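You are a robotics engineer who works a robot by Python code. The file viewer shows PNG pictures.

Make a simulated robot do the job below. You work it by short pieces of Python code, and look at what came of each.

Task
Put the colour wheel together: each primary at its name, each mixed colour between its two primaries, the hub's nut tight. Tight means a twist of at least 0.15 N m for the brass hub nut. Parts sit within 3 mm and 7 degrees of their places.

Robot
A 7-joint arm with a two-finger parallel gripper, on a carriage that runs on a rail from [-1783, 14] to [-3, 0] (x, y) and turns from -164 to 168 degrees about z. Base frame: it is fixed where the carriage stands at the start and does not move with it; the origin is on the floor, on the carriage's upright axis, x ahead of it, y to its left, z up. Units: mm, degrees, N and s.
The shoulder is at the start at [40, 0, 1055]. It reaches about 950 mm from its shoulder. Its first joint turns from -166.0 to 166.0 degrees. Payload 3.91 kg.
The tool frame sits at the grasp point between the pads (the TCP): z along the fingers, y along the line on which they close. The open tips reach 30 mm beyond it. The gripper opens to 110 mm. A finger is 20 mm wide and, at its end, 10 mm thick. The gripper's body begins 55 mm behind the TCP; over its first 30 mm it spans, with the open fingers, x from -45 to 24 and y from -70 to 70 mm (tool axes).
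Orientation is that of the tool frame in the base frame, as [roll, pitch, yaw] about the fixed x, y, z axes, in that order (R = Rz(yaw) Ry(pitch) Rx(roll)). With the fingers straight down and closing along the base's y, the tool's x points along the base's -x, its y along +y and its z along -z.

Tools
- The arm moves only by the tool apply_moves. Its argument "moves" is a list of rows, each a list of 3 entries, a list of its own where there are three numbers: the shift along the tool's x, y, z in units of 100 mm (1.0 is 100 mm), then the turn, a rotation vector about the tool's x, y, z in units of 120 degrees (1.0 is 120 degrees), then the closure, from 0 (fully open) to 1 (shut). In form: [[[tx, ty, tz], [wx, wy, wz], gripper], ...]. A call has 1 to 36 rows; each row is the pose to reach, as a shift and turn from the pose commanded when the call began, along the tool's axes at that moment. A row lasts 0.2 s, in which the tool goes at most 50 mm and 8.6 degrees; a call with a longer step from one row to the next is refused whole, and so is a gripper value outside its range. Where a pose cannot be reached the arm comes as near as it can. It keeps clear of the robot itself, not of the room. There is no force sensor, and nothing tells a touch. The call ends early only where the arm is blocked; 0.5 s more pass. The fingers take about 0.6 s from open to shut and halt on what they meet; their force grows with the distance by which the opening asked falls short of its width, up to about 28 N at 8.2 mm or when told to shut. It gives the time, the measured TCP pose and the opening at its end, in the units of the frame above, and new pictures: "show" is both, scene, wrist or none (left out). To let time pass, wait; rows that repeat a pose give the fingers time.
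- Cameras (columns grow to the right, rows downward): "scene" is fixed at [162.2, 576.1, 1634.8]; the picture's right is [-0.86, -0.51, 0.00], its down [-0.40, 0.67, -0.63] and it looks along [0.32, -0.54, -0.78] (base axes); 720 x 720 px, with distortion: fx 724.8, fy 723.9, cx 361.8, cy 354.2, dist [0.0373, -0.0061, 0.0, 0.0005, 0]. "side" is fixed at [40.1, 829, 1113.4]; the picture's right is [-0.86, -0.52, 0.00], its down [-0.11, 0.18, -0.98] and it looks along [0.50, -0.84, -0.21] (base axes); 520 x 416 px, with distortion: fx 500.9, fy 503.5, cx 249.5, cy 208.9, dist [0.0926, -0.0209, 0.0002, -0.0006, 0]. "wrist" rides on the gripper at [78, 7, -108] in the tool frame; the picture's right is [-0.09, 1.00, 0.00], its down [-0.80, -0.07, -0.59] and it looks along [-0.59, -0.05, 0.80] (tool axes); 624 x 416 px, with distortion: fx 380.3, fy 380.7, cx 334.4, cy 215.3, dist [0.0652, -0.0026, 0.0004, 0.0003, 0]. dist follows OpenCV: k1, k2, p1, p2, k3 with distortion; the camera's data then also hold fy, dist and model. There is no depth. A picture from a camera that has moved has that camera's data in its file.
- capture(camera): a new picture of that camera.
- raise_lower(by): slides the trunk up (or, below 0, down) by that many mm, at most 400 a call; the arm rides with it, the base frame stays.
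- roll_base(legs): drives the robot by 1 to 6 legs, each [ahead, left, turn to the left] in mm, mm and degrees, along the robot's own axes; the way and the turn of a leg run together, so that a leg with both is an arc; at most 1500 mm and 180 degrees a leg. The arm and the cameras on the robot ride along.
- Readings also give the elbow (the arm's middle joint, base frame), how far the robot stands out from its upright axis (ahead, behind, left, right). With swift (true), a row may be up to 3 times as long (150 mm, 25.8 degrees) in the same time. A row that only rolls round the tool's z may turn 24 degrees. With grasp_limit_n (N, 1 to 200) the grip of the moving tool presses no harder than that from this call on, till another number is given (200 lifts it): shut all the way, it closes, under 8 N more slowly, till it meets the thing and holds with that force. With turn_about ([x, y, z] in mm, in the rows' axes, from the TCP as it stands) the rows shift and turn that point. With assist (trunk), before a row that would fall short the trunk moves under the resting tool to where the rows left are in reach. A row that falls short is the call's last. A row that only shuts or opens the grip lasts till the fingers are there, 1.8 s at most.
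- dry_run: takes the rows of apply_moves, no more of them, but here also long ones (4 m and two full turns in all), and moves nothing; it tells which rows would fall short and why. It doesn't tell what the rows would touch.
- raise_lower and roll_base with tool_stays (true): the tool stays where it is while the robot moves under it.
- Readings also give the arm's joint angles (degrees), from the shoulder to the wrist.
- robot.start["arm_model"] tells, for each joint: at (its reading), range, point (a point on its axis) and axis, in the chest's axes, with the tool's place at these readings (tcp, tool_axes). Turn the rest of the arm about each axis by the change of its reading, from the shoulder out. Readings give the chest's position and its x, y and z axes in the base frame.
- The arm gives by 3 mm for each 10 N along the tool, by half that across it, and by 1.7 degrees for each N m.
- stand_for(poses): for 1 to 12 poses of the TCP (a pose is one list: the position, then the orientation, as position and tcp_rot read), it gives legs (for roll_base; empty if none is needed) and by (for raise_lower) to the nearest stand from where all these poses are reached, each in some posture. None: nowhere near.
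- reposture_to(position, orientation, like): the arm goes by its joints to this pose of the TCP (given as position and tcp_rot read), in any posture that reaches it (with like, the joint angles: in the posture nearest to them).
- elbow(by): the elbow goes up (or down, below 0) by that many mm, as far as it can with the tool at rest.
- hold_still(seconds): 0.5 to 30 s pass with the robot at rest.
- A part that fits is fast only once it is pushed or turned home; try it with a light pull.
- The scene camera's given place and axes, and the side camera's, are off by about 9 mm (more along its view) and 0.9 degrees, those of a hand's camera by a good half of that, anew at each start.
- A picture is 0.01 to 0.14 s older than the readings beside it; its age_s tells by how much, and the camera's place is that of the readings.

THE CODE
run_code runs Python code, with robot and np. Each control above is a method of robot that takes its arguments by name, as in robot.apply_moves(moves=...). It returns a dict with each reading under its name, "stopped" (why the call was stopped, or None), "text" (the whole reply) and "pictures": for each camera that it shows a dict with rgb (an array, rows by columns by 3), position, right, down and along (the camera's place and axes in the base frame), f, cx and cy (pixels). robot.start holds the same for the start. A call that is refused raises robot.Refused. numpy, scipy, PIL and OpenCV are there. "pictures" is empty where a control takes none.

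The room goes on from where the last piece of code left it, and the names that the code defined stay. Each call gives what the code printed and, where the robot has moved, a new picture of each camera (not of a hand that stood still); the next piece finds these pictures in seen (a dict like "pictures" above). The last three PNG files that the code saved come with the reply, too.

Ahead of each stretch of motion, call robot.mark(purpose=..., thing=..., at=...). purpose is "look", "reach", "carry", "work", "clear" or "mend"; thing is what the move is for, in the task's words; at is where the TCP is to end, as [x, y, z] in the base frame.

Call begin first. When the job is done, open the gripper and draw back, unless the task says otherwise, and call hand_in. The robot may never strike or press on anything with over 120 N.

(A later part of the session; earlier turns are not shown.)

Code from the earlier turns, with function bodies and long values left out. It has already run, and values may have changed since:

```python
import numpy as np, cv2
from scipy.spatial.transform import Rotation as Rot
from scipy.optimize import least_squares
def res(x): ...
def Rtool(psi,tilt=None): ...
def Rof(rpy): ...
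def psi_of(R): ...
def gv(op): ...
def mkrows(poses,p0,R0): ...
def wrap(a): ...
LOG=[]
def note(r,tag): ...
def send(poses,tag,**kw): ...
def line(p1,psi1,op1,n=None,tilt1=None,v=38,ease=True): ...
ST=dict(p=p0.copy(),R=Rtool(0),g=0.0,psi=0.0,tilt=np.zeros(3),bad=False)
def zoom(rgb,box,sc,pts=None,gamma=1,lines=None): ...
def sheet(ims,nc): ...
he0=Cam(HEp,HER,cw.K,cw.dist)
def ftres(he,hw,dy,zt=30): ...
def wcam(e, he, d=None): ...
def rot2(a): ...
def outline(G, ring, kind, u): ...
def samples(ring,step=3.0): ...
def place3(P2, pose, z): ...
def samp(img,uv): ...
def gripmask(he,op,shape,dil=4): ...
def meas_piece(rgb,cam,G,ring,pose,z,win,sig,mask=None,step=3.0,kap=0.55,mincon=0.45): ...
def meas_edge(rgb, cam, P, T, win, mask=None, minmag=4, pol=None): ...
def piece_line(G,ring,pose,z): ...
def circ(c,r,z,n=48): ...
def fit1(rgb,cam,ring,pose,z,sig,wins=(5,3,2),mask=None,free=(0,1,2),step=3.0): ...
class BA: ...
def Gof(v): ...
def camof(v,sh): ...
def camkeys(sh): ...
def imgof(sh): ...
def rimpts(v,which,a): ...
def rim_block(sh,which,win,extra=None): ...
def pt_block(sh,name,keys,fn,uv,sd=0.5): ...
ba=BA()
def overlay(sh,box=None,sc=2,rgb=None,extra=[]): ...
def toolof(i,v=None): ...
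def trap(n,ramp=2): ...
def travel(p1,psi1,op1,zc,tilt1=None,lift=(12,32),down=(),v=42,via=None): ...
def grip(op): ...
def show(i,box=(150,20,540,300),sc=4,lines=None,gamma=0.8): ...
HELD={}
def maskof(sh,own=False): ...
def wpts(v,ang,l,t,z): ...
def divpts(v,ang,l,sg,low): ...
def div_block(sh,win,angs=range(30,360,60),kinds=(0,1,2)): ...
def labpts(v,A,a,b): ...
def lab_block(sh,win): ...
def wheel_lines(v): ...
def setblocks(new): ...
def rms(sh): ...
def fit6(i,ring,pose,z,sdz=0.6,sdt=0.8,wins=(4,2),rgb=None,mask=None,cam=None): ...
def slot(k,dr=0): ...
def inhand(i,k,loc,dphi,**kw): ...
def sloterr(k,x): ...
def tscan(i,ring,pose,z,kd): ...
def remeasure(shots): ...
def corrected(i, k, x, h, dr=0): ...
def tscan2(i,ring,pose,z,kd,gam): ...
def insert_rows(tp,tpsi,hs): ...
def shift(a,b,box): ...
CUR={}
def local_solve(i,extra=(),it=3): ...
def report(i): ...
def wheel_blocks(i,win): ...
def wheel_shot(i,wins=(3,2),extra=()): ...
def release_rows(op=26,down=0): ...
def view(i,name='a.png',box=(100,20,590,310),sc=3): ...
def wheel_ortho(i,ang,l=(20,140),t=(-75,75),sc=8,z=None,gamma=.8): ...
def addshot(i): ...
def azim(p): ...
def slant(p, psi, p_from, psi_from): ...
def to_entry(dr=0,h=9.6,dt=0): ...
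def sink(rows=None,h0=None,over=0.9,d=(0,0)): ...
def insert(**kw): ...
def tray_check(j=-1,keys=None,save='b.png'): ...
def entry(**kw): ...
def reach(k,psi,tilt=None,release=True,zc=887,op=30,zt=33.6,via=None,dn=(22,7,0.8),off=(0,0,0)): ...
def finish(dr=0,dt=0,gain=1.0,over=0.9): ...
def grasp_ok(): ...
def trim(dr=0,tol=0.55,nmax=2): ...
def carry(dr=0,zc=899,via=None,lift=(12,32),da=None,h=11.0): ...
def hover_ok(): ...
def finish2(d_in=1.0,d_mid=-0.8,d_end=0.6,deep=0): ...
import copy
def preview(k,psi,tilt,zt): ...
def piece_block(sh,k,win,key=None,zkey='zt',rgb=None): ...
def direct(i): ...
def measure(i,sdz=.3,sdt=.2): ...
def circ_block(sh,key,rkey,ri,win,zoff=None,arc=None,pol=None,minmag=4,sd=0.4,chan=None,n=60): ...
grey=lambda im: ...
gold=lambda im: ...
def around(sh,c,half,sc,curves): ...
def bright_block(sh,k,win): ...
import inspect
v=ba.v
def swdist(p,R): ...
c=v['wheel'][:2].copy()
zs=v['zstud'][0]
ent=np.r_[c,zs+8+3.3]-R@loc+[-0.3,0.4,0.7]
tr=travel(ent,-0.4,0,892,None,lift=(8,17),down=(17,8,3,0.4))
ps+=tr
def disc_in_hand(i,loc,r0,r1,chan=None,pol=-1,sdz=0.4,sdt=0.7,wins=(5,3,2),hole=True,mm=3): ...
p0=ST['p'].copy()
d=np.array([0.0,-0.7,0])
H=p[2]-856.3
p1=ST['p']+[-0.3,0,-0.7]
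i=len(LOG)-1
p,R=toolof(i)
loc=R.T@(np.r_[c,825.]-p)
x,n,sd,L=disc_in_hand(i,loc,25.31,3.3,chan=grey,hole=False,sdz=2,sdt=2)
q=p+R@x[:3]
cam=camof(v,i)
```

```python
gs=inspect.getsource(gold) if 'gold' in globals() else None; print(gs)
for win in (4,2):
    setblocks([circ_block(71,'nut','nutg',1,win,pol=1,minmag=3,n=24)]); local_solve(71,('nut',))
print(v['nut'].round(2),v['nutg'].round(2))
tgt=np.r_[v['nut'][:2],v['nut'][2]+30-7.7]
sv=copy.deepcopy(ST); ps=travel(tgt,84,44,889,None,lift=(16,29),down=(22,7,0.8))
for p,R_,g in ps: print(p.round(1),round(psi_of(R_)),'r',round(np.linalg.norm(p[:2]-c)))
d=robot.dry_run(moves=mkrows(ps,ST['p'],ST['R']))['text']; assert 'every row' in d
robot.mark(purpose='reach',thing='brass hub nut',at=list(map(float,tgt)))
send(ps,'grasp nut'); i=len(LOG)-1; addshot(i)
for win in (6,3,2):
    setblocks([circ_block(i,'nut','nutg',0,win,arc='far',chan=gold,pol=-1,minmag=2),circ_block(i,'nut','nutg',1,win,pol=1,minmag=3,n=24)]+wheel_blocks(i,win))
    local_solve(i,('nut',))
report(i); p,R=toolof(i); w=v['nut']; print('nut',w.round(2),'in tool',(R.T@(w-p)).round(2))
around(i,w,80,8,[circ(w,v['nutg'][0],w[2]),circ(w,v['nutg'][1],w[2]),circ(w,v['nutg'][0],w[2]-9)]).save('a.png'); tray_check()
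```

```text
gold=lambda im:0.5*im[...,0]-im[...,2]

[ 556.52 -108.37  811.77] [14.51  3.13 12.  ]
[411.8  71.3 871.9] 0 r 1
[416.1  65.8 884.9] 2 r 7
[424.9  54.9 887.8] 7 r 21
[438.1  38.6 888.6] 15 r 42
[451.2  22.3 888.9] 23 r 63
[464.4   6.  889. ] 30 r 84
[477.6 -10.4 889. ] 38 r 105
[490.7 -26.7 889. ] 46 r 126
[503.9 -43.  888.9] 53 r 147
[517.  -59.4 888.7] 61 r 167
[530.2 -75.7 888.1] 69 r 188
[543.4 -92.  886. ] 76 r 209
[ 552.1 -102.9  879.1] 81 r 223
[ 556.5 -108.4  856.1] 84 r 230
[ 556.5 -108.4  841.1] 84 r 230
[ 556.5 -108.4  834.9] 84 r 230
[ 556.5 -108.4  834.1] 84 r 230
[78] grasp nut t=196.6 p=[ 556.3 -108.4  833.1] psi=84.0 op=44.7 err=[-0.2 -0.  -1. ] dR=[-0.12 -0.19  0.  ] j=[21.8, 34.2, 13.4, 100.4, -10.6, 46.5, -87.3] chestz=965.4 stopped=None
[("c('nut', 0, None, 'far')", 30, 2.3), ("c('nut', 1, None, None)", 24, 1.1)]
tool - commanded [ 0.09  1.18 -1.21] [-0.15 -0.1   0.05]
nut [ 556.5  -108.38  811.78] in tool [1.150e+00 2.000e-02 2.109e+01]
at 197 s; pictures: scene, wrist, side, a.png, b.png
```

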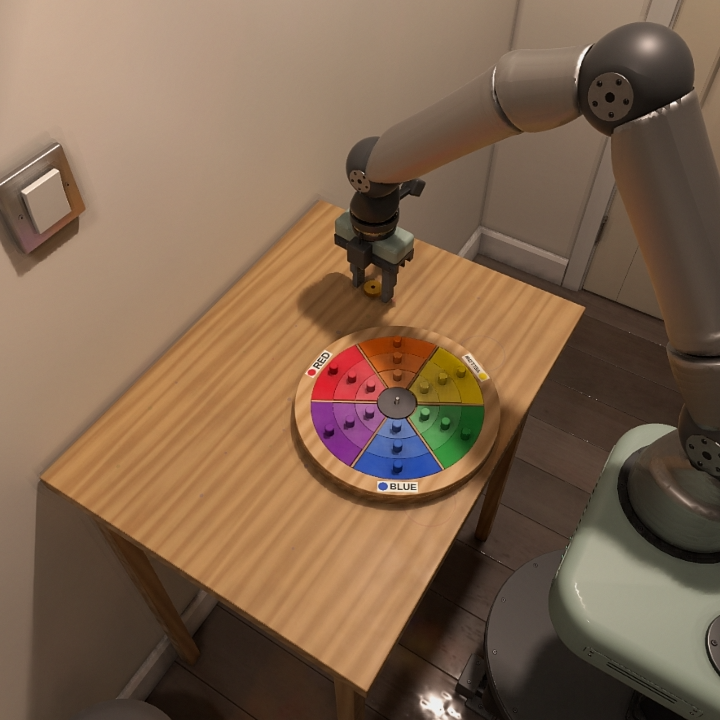

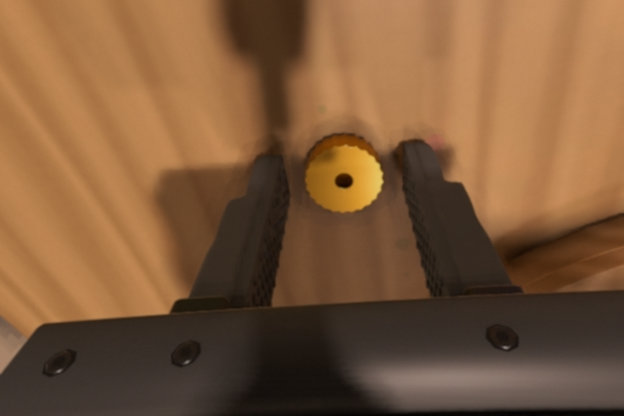

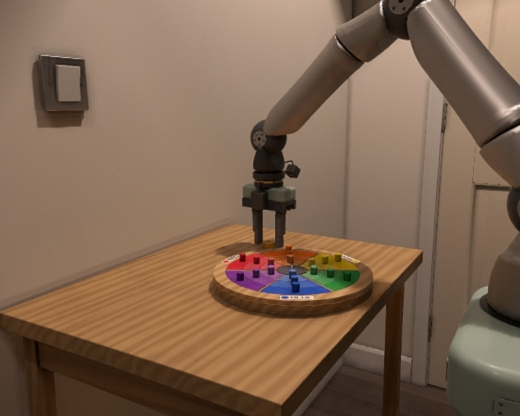

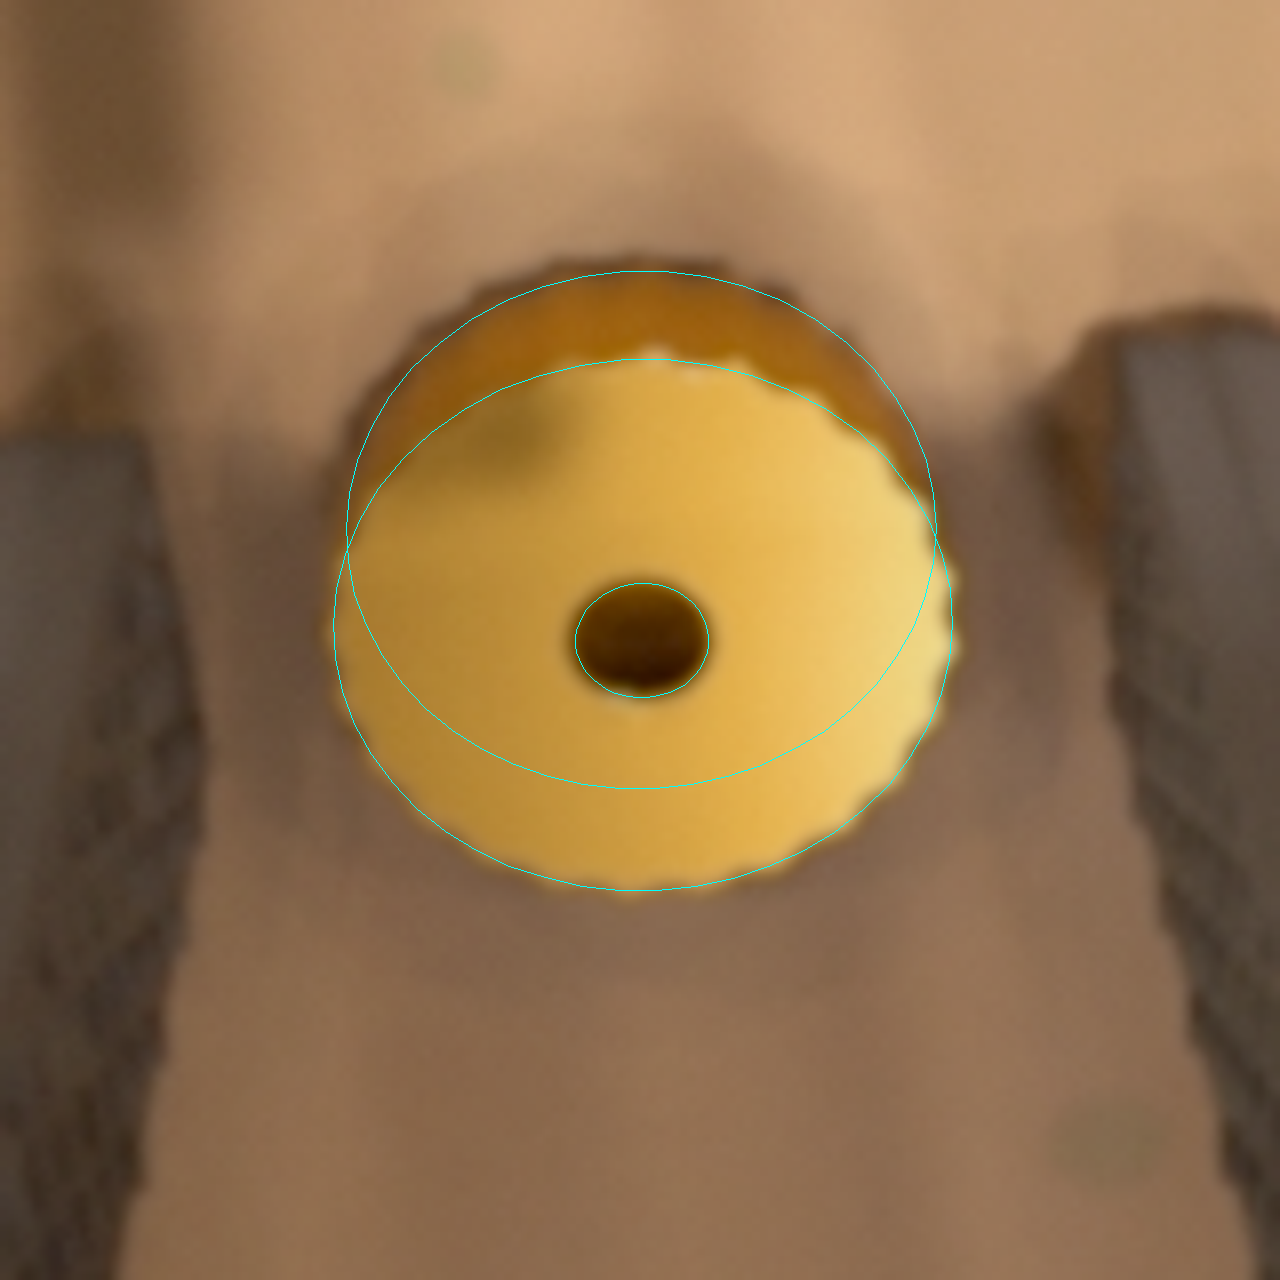

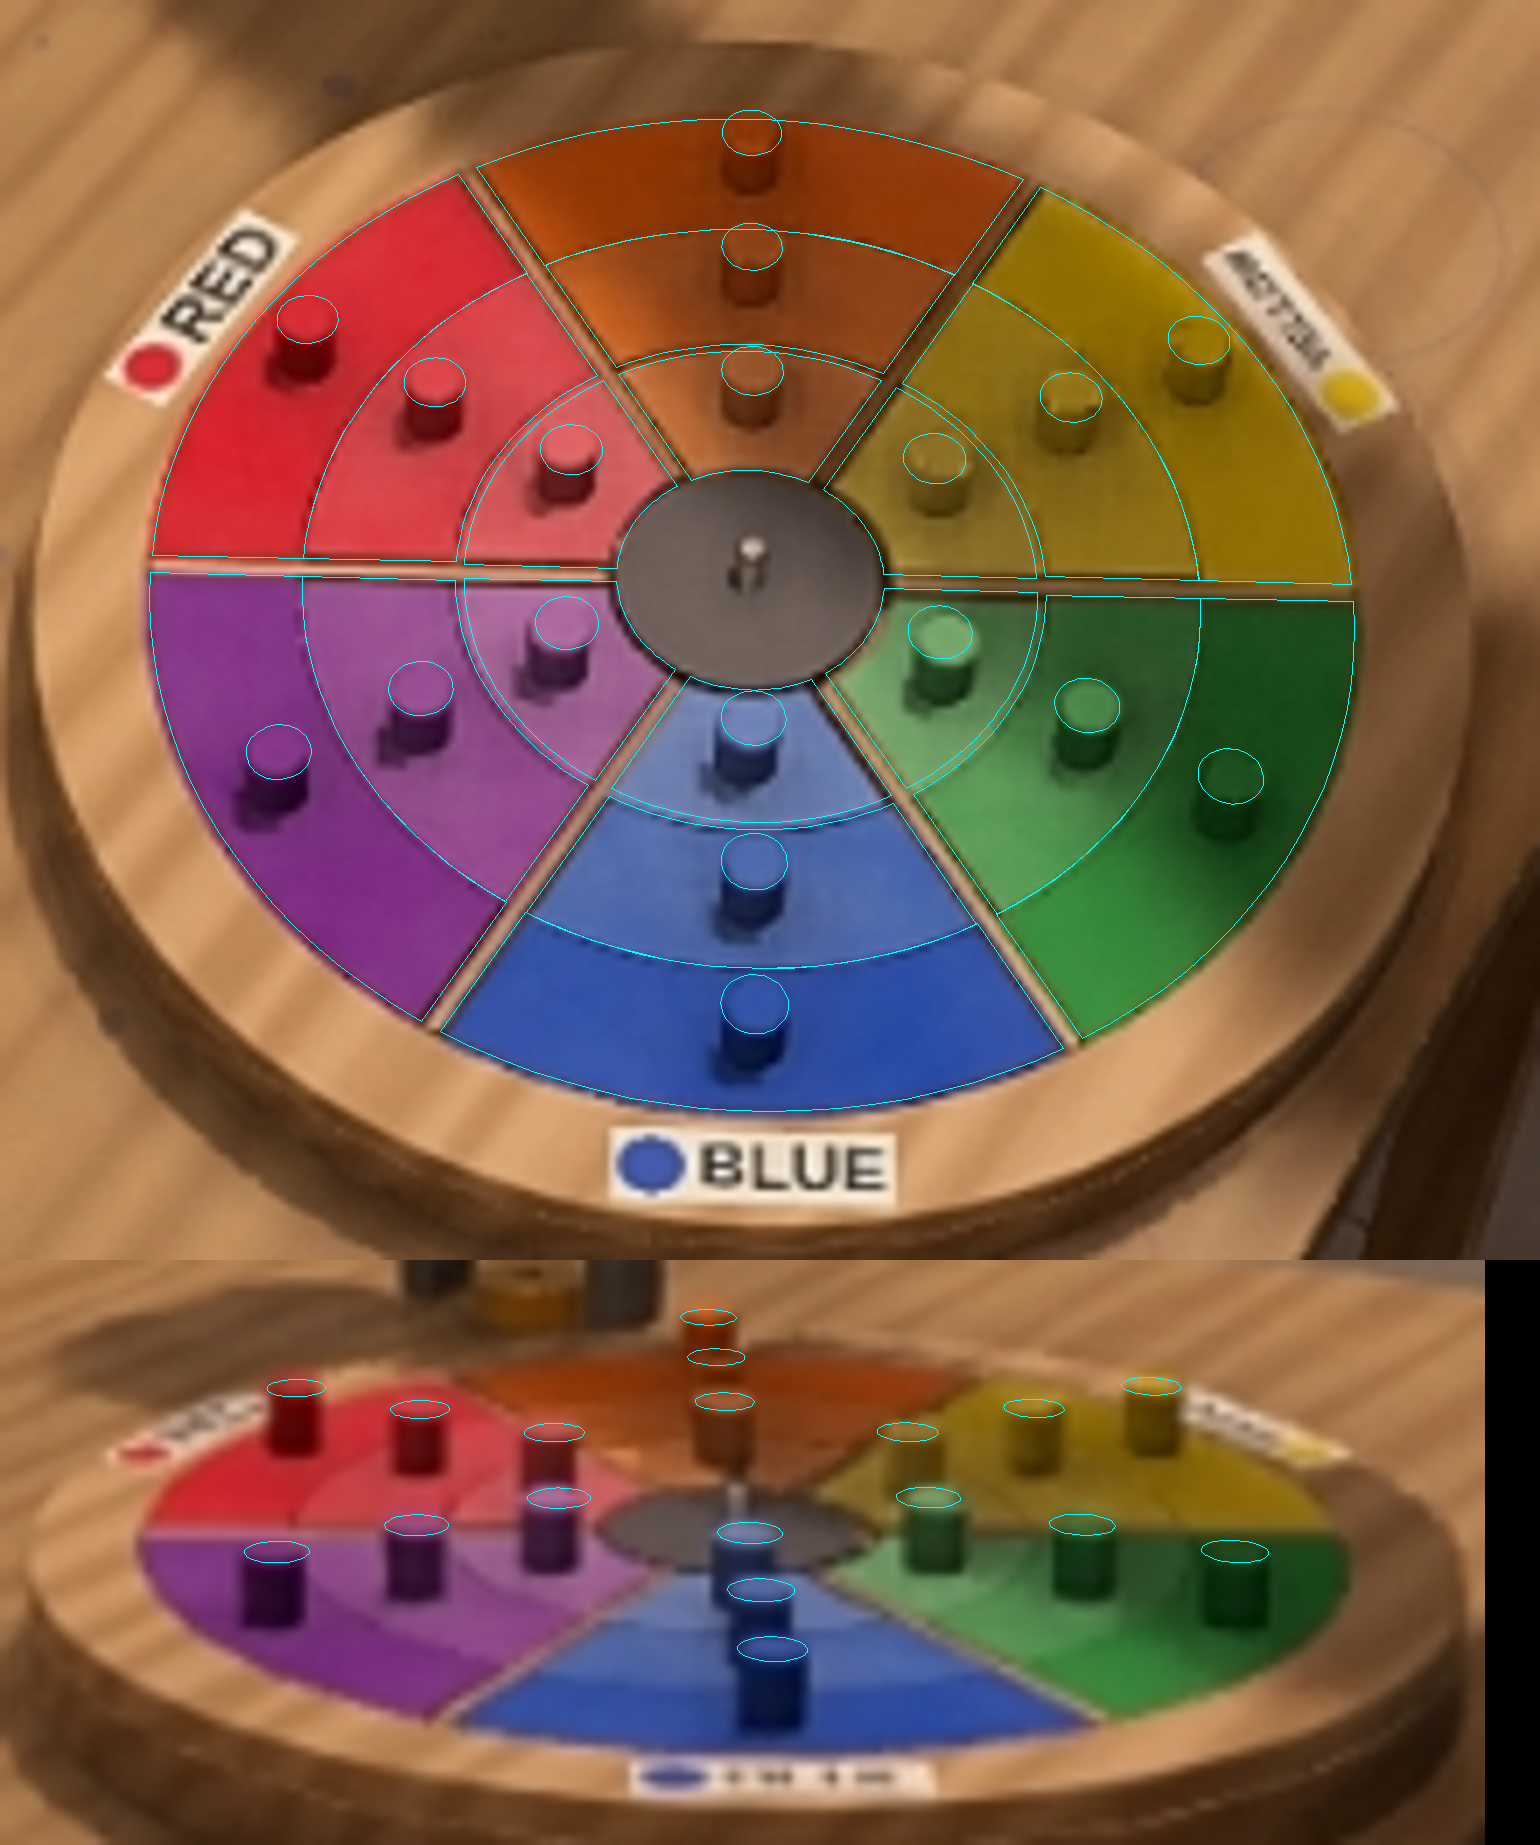

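```python
p0=ST['p'].copy(); R0=ST['R']; p1=p0+R0@[1.0,0,0]
ps=[(p1,R0,gv(35)),(p1,R0,1.0)]; ST['p']=p1; ST['g']=1.0
loc=np.array([0.1,0,21.2]); NH=12.6; R=Rtool(165)
ent=np.r_[c,zs+NH+3.2]-R@loc+[0,0,0.7]
ps+=travel(ent,165,0,895,None,lift=(12,32),down=(16,8,3,0.4)); ST['p']=p0
for p,R_,g in ps: print(p.round(1),round(psi_of(R_)),'r',round(np.linalg.norm(p[:2]-c)))
d=robot.dry_run(moves=mkrows(ps,ST['p'],ST['R']))['text']; print(d); assert 'every row' in d
robot.mark(purpose='carry',thing='brass hub nut',at=list(map(float,ent-[0,0,5.5])))
send(ps,'nut over stud'); i=len(LOG)-1; addshot(i)
CUR.clear(); CUR.update(k='nut',name='brass hub nut',loc=loc)
p,R=toolof(i); q=p+R@loc; HELD[i]=[circ(q,15,q[2]),circ(q,15,q[2]-5)]
wheel_shot(i,(6,4,2.5,2)); report(i)
x,n,sd,L=disc_in_hand(i,loc,14.51,3.13,chan=gold)
p,R=toolof(i); q=p+R@x[:3]; print('tool',p.round(2),'in hand',x.round(2),n,round(sd,2),'| off stud',(q-np.r_[c,zs+NH]).round(2))
view(i,'a.png'); show(i,(260,80,430,240),8,lines=L).save('b.png')
```

```text
[ 556.4 -109.4  834.1] 84 r 231
[ 556.4 -109.4  834.1] 84 r 231
[ 556.4 -109.4  846.1] 84 r 231
[ 551.6 -103.3  866.1] 87 r 223
[542.  -91.3 886.3] 92 r 208
[527.6 -73.2 892.4] 100 r 185
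[513.2 -55.1 894.2] 108 r 162
[498.8 -37.  894.8] 116 r 139
[484.5 -18.9 894.9] 124 r 116
[ 4.701e+02 -8.000e-01  8.950e+02] 133 r 92
[455.7  17.3 894.9] 141 r 69
[441.3  35.4 894.8] 149 r 46
[426.9  53.5 894.5] 157 r 23
[417.3  65.6 893.2] 162 r 8
[412.5  71.6 889.1] 165 r 0
[412.5  71.6 881.1] 165 r 0
[412.5  71.6 876.1] 165 r 0
[412.5  71.6 873.5] 165 r 0
[412.5  71.6 873.1] 165 r 0
every row is in reach
[79] nut over stud t=201.0 p=[413.   72.9 872.1] psi=165.1 op=28.6 err=[ 0.5  1.3 -1. ] dR=[-0.19  0.05  0.1 ] j=[22.6, 15.3, 37.5, 127.3, -14.3, 41.4, -140.3] chestz=965.4 stopped=None
[("r('in',)", 36, 1.7), ("r('out',)", 9, 1.2), ('d()', 214, 1.0), ('l()', 42, 0.4)]
tool - commanded [ 0.33  0.63 -0.05] [-0.16  0.03  0.16]
tool [412.84  72.23 873.02] in hand [ 2.   -0.04 18.77 -0.54 -3.8 ] [33, 6] 0.29 | off stud [2.17 0.13 6.29]
at 201 s; pictures: scene, wrist, side, a.png, b.png
```

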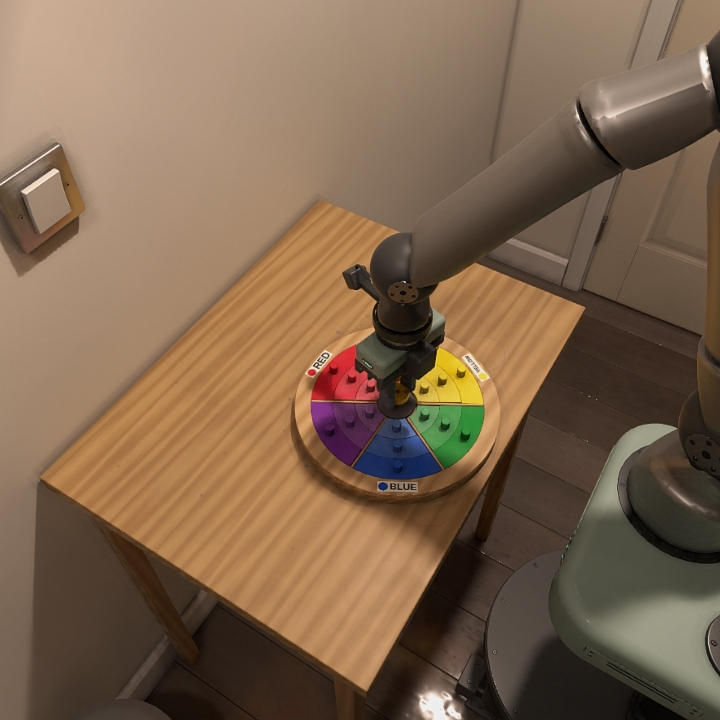

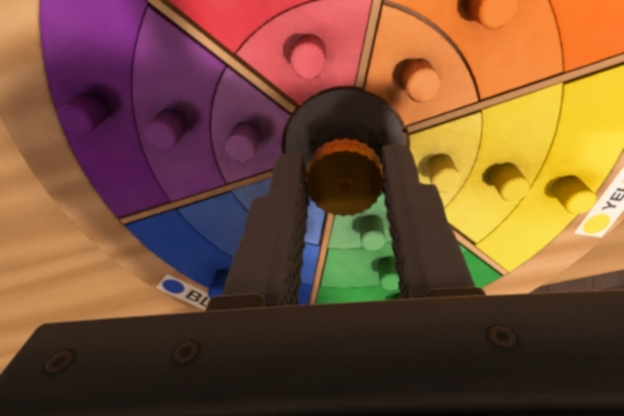

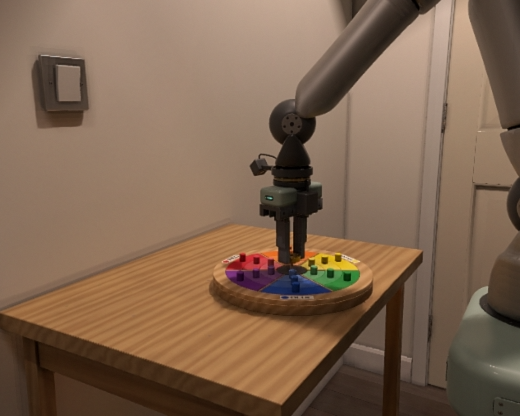

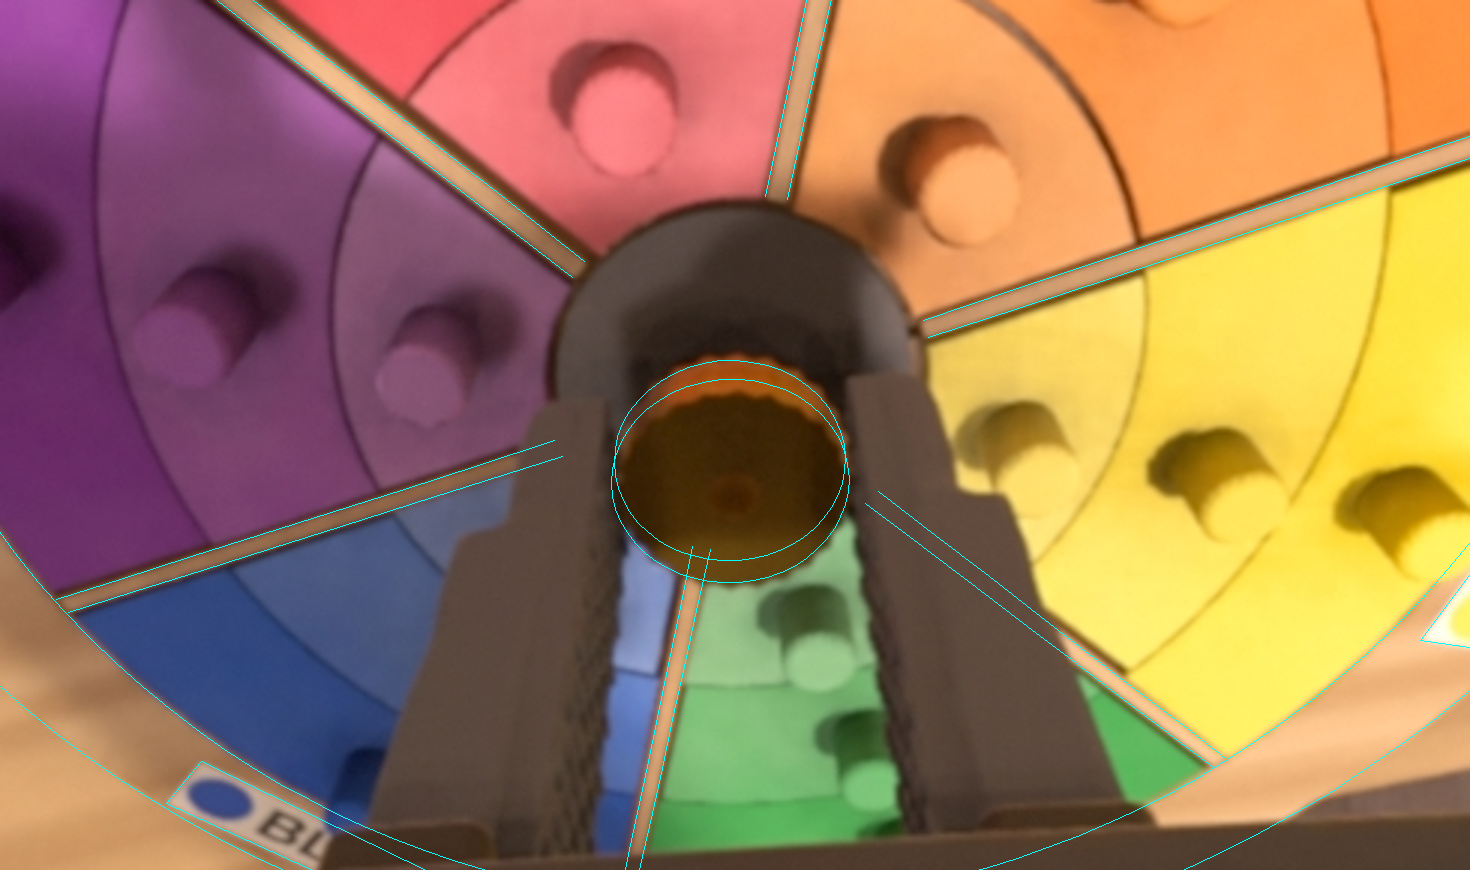

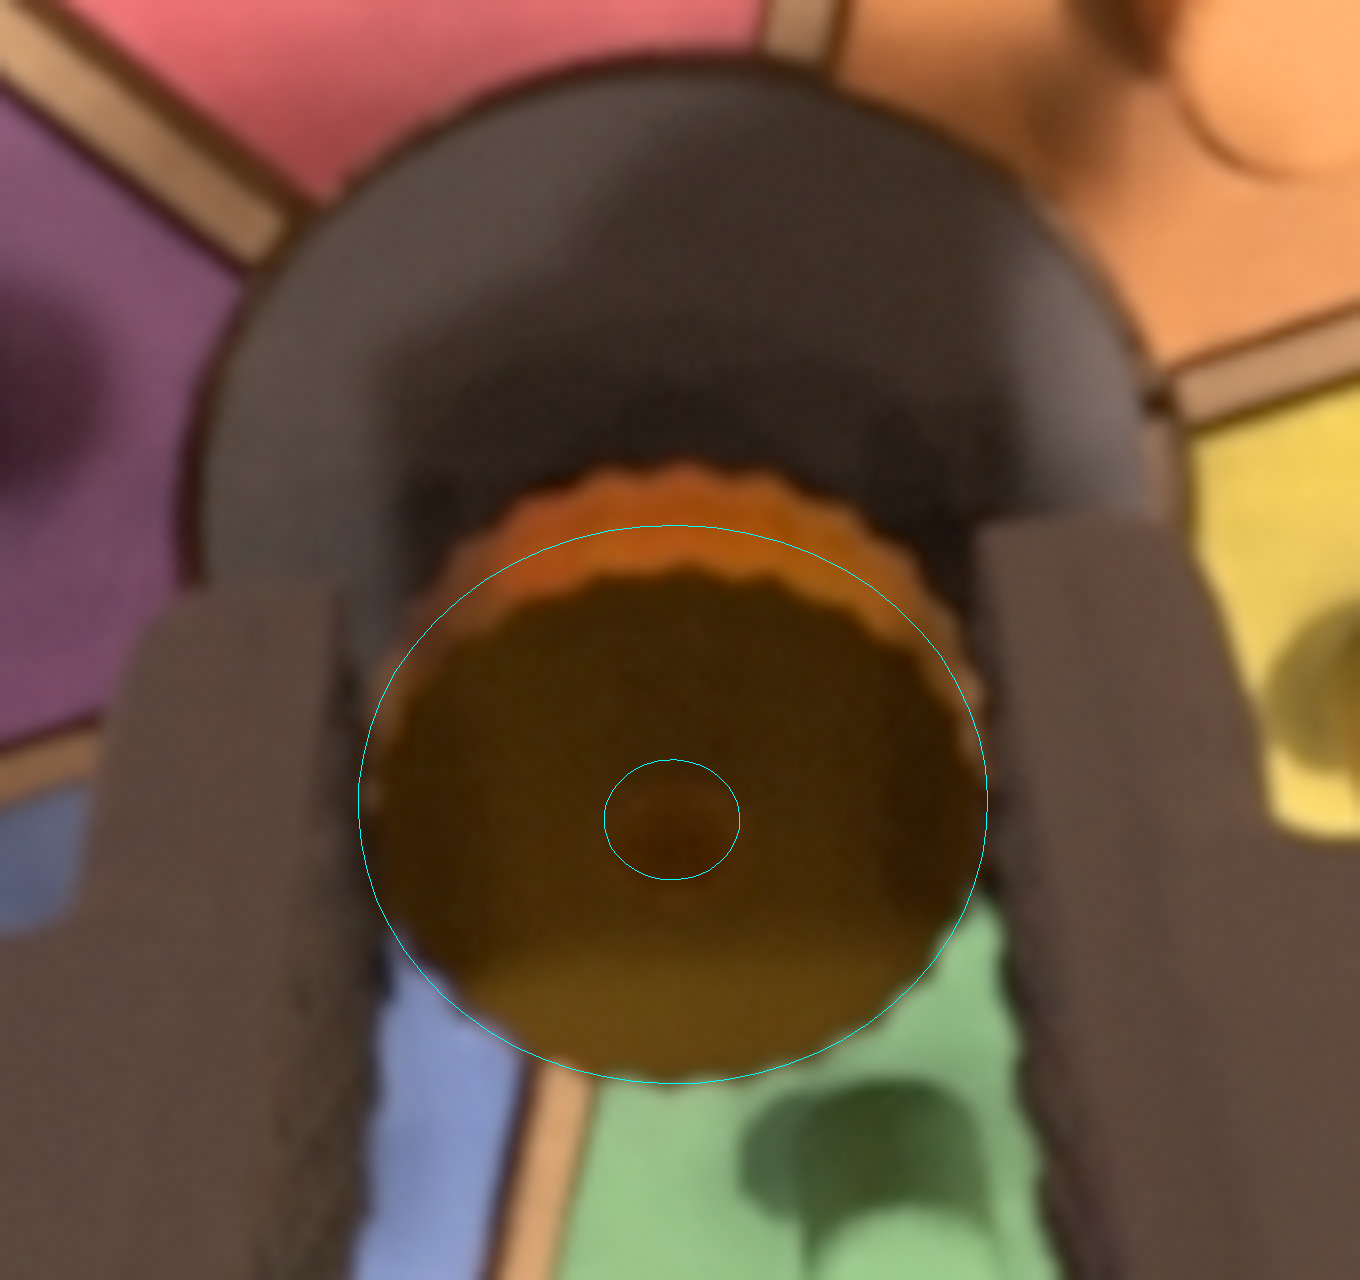

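```python
for j,l0 in ((78,[1.15,0,21.1]),(79,[-0.3,0,21.2])):
    for sdz in (0.05,0.5):
        x,n,sd,L=disc_in_hand(j,np.array(l0),14.51,3.13,chan=None,pol=None,hole=False,sdz=sdz,sdt=0.3,wins=(3,2.5,2),mm=4)
        print(j,sdz,x.round(2),n,round(sd,2))
x,n,sd,L=disc_in_hand(79,np.array([-0.3,0,21.2]),14.51,3.13,chan=None,pol=None,hole=False,sdz=0.1,sdt=0.3,wins=(3,2.5,2),mm=4)
p,R=toolof(i); q=p+R@x[:3]; print('tool',p.round(2),'in hand',x.round(2),n,round(sd,2),'| off stud',(q-np.r_[c,zs+NH]).round(2))
show(i,(290,125,400,225),12,lines=L,gamma=.55).save('b.png')
sc_=camof(v,'side'); u=sc_.proj(q).round().astype(int)
A=zoom(LOG[i]['pics']['side']['rgb'],(u[0]-28,u[1]-18,u[0]+28,u[1]+26),16,lines=[sc_.proj(P) for P in [circ(q,14.5,q[2]),circ(q,14.5,q[2]-9),circ(c,2,zs)]],gamma=.6)
B=zoom(LOG[i]['pics']['side']['rgb'],(u[0]-28,u[1]-18,u[0]+28,u[1]+26),16,gamma=.6)
sheet([A,B],2).save('a.png')
```

```text
78 0.05 [ 1.16e+00 -2.00e-02  2.11e+01  2.00e-02  5.00e-02] [72] 0.24
78 0.5 [ 1.030e+00 -2.000e-02  2.131e+01  3.000e-02 -0.000e+00] [72] 0.26
79 0.05 [-0.75 -0.07 21.21 -0.06  0.42] [50] 0.22
79 0.5 [-1.05 -0.08 21.69 -0.06  0.14] [50] 0.25
tool [412.84  72.23 873.02] in hand [-0.76 -0.07 21.22 -0.06  0.41] [50] 0.22 | off stud [-0.49  0.86  3.83]
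at 201 s; pictures: b.png, a.png
```

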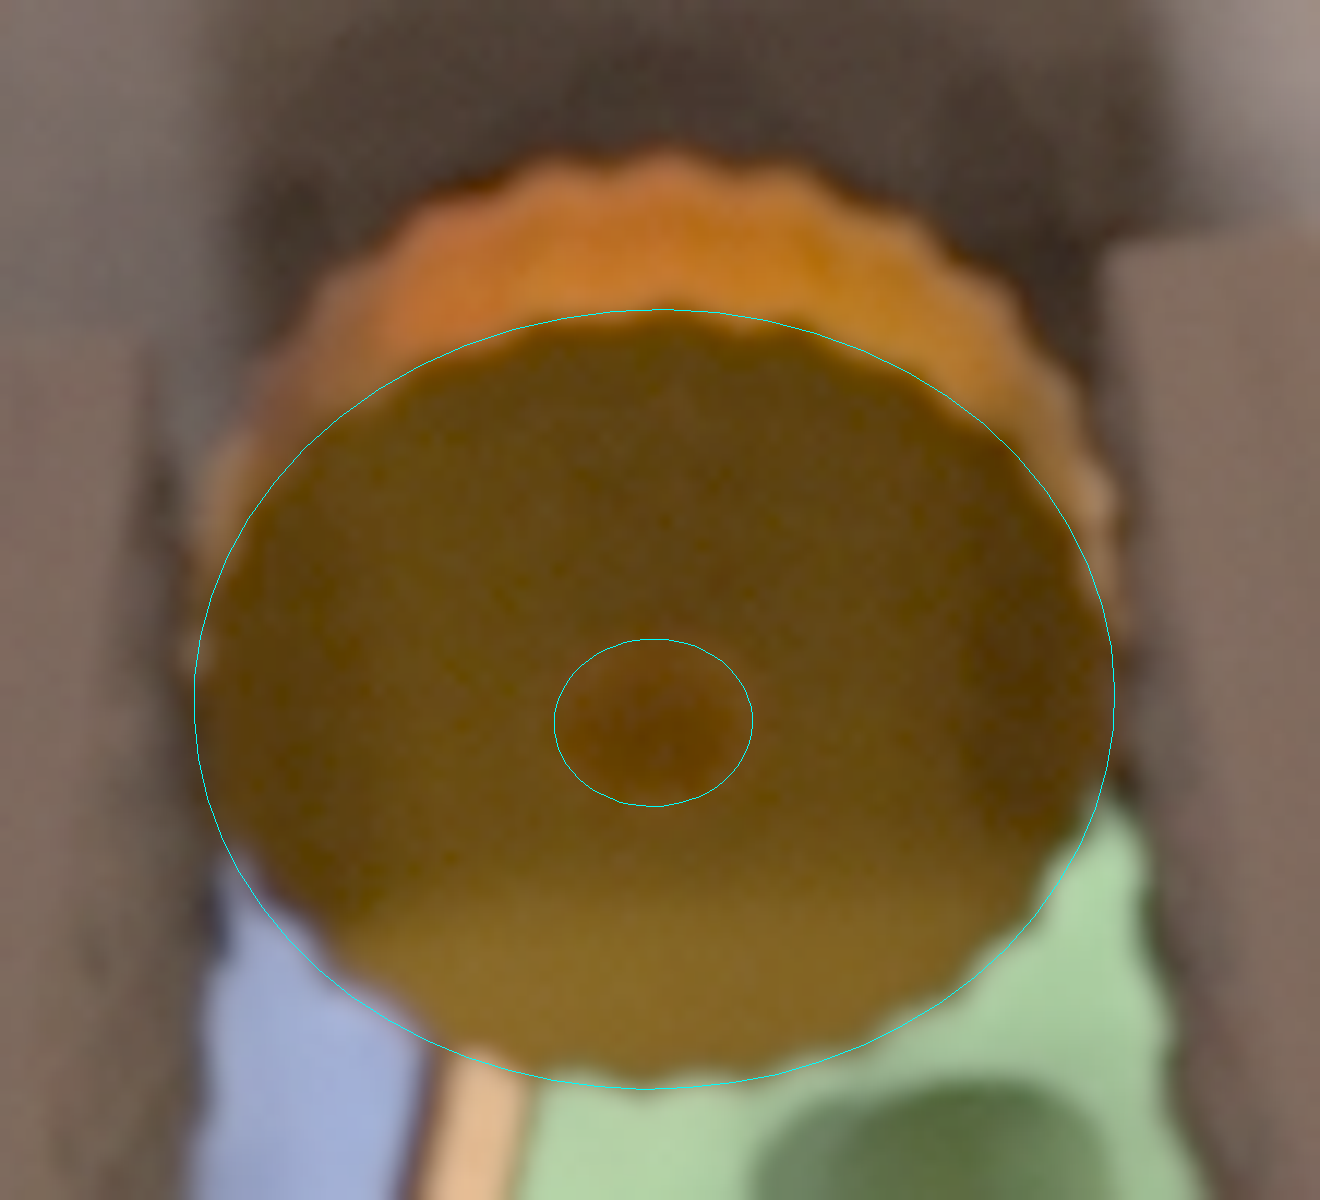

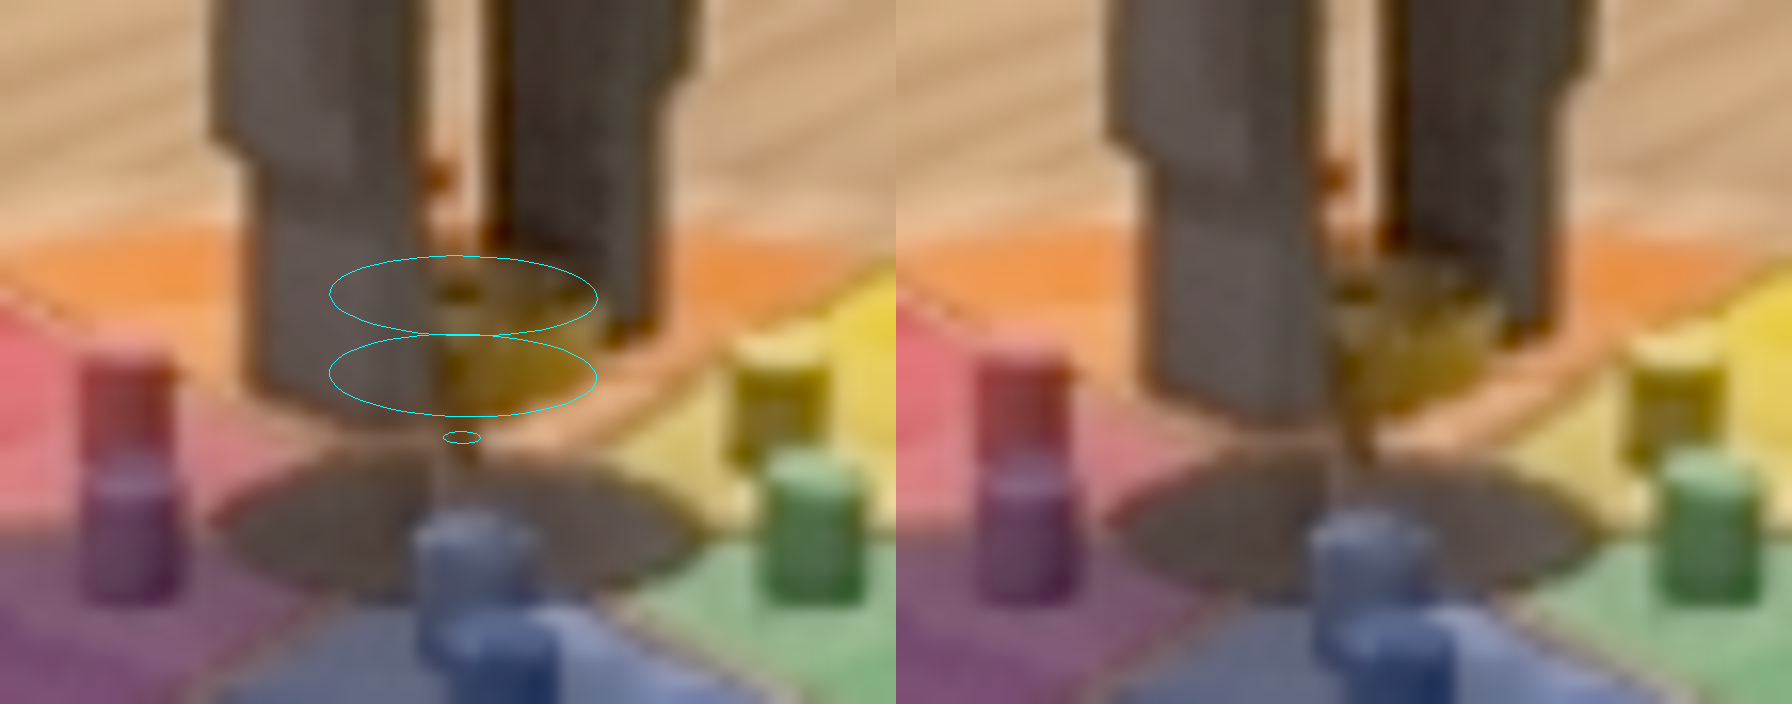

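```python
NUT=[]
def nut_measure(i,loc,sdz=0.3,save=True):
    p,R=toolof(i); q=p+R@loc; HELD[i]=[circ(q,15,q[2]),circ(q,15,q[2]-5)]
    wheel_shot(i,(6,4,2.5,2)); report(i)
    x,n,sd,L=disc_in_hand(i,np.array(loc),14.51,3.13,chan=None,pol=None,hole=False,sdz=sdz,sdt=0.3,wins=(3.5,2.5,2),mm=4)
    p,R=toolof(i); q=p+R@x[:3]
    # top's height if the nut is on the stud's axis
    cam=camof(ba.v,i); d=q-cam.pos; t=((c-cam.pos[:2])@d[:2])/(d[:2]@d[:2]); za=cam.pos[2]+t*d[2]
    print('tool',p.round(2),'yaw',round(psi_of(R),2),'nut in hand',x.round(2),n,round(sd,2),'| off axis',(q[:2]-c).round(2),'top',q[2].round(2),'top if on axis',za.round(2))
    NUT.append((i,x,q,za))
    if save: show(i,(275,110,415,235),10,lines=L+[cam.proj(circ(c,2,zs))],gamma=.55).save('b.png')
    return x
p0=ST['p'].copy(); d=np.array([0.35,-0.8,0]); H=6.6
send([(p0+d+[0,0,-h],ST['R'],1.0) for h in (1.8,4.2,H-0.3,H)],'nut on stud'); i=len(LOG)-1; addshot(i)
x=nut_measure(i,[-0.76,-0.07,21.2],sdz=0.1)
```

```text
[80] nut on stud t=202.1 p=[412.5  71.7 866.6] psi=165.0 op=28.6 err=[-0.4  0.9  0.1] dR=[-0.03 -0.1   0.  ] j=[22.5, 16.0, 37.1, 127.9, -15.0, 40.1, -139.9] chestz=965.5 stopped=None
[("r('in',)", 34, 1.8), ("r('out',)", 12, 1.0), ('d()', 209, 1.0), ('l()', 34, 0.4)]
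tool - commanded [-0.09  0.14 -0.62] [-0.04 -0.11  0.06]
tool [412.77  70.94 865.85] yaw 165.06 nut in hand [-0.79 -0.07 21.21 -0.08  0.26] [48] 0.26 | off axis [-0.53 -0.38] top 844.64 top if on axis 845.25
at 202 s; pictures: scene, wrist, side, b.png
```

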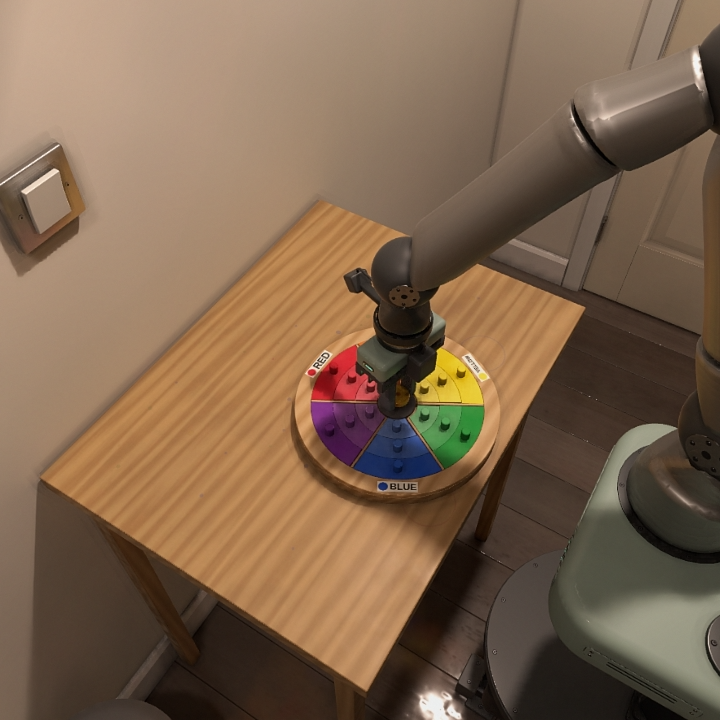

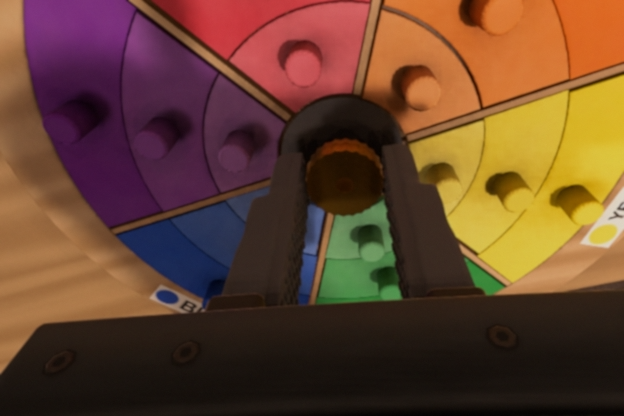

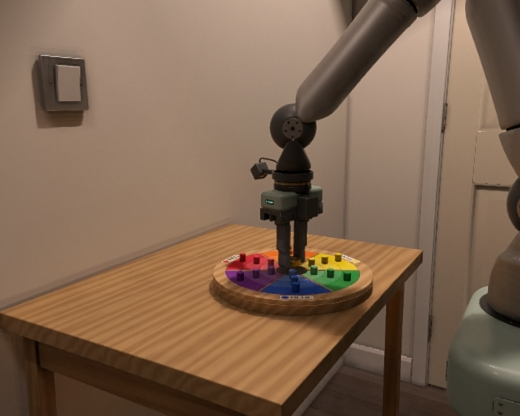

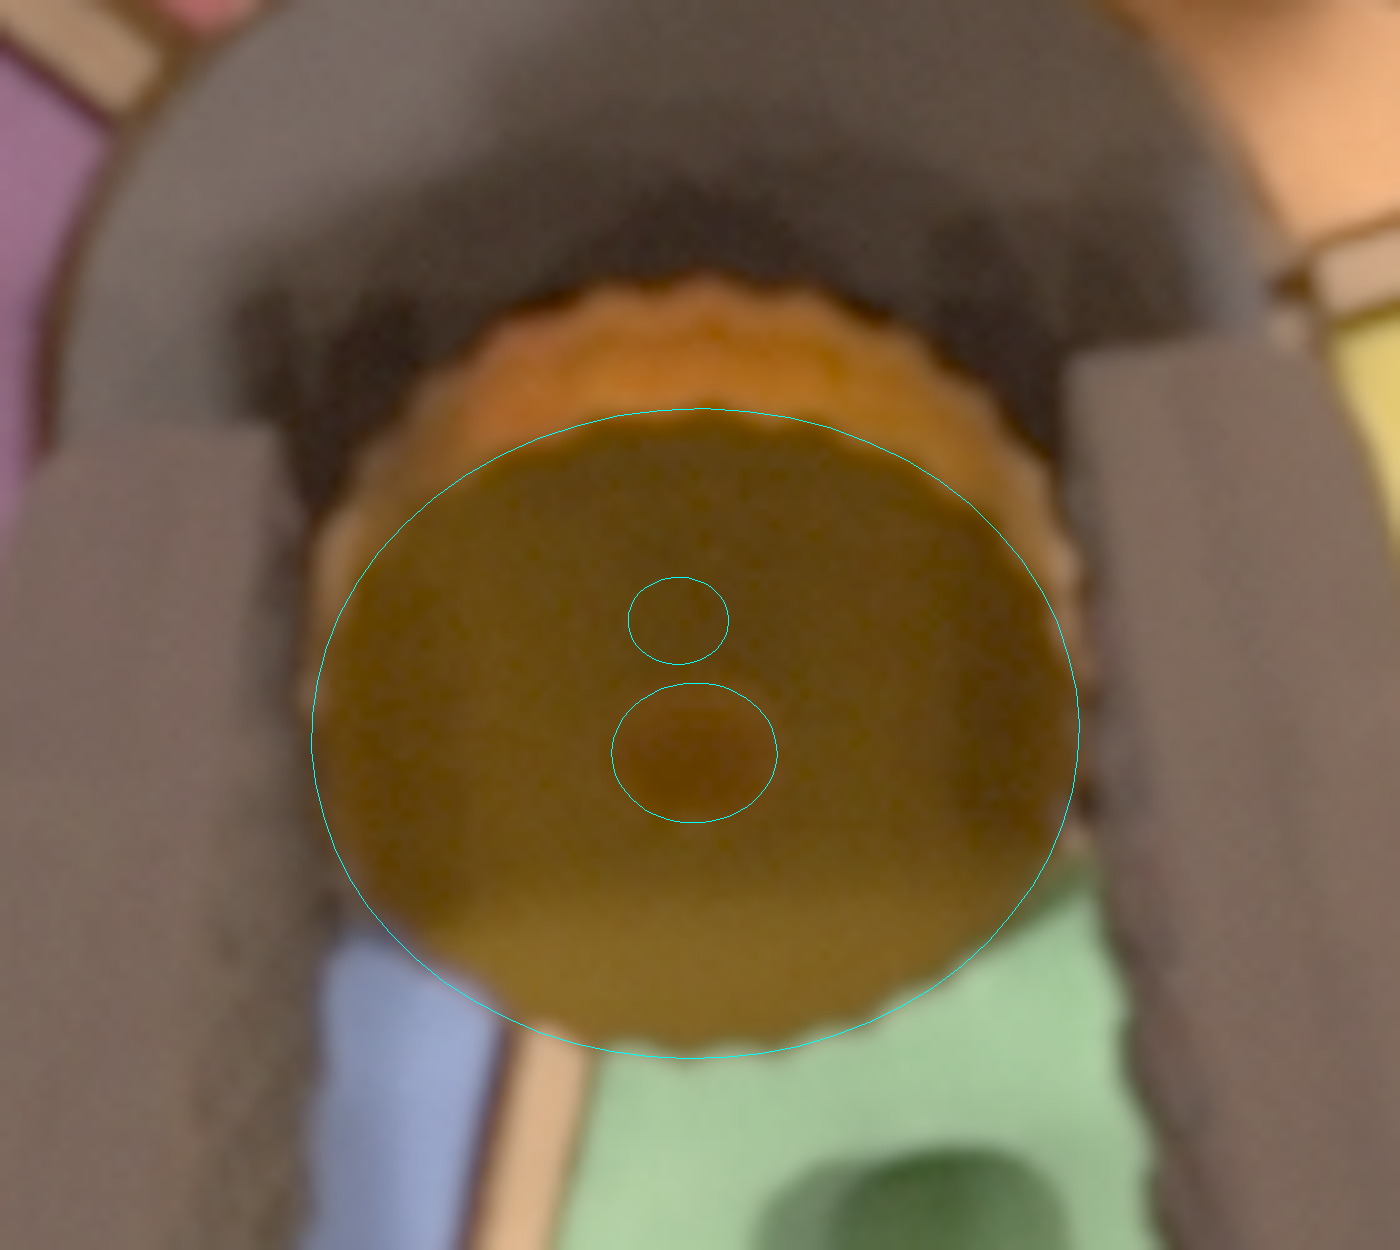

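```python
robot.mark(purpose='work',thing='brass hub nut',at=list(map(float,ST['p']+[0.3,0.3,-3])))
p0=ST['p'].copy(); d=np.array([0.3,0.3,0])
send([(p0+d+[0,0,-h],ST['R'],1.0) for h in (1.6,2.8,3.0)],'nut to thread'); i=len(LOG)-1; addshot(i)
x=nut_measure(i,x[:3],sdz=0.1)
```

```text
[81] nut to thread t=202.9 p=[413.6  71.9 863.4] psi=165.0 op=28.7 err=[ 0.4  0.8 -0.1] dR=[-0.1   0.03  0.  ] j=[22.3, 16.5, 36.9, 127.8, -15.4, 40.0, -139.6] chestz=965.5 stopped=None
[("r('in',)", 35, 1.9), ("r('out',)", 13, 1.4), ('d()', 209, 1.0), ('l()', 30, 0.6)]
tool - commanded [ 0.23  0.23 -0.26] [-0.03  0.04  0.08]
tool [413.39  71.33 863.21] yaw 165.08 nut in hand [-9.800e-01 -2.000e-02  2.118e+01  0.000e+00 -4.100e-01] [45] 0.33 | off axis [-0.17  0.02] top 842.03 top if on axis 842.29
at 203 s; pictures: scene, wrist, side, b.png
```

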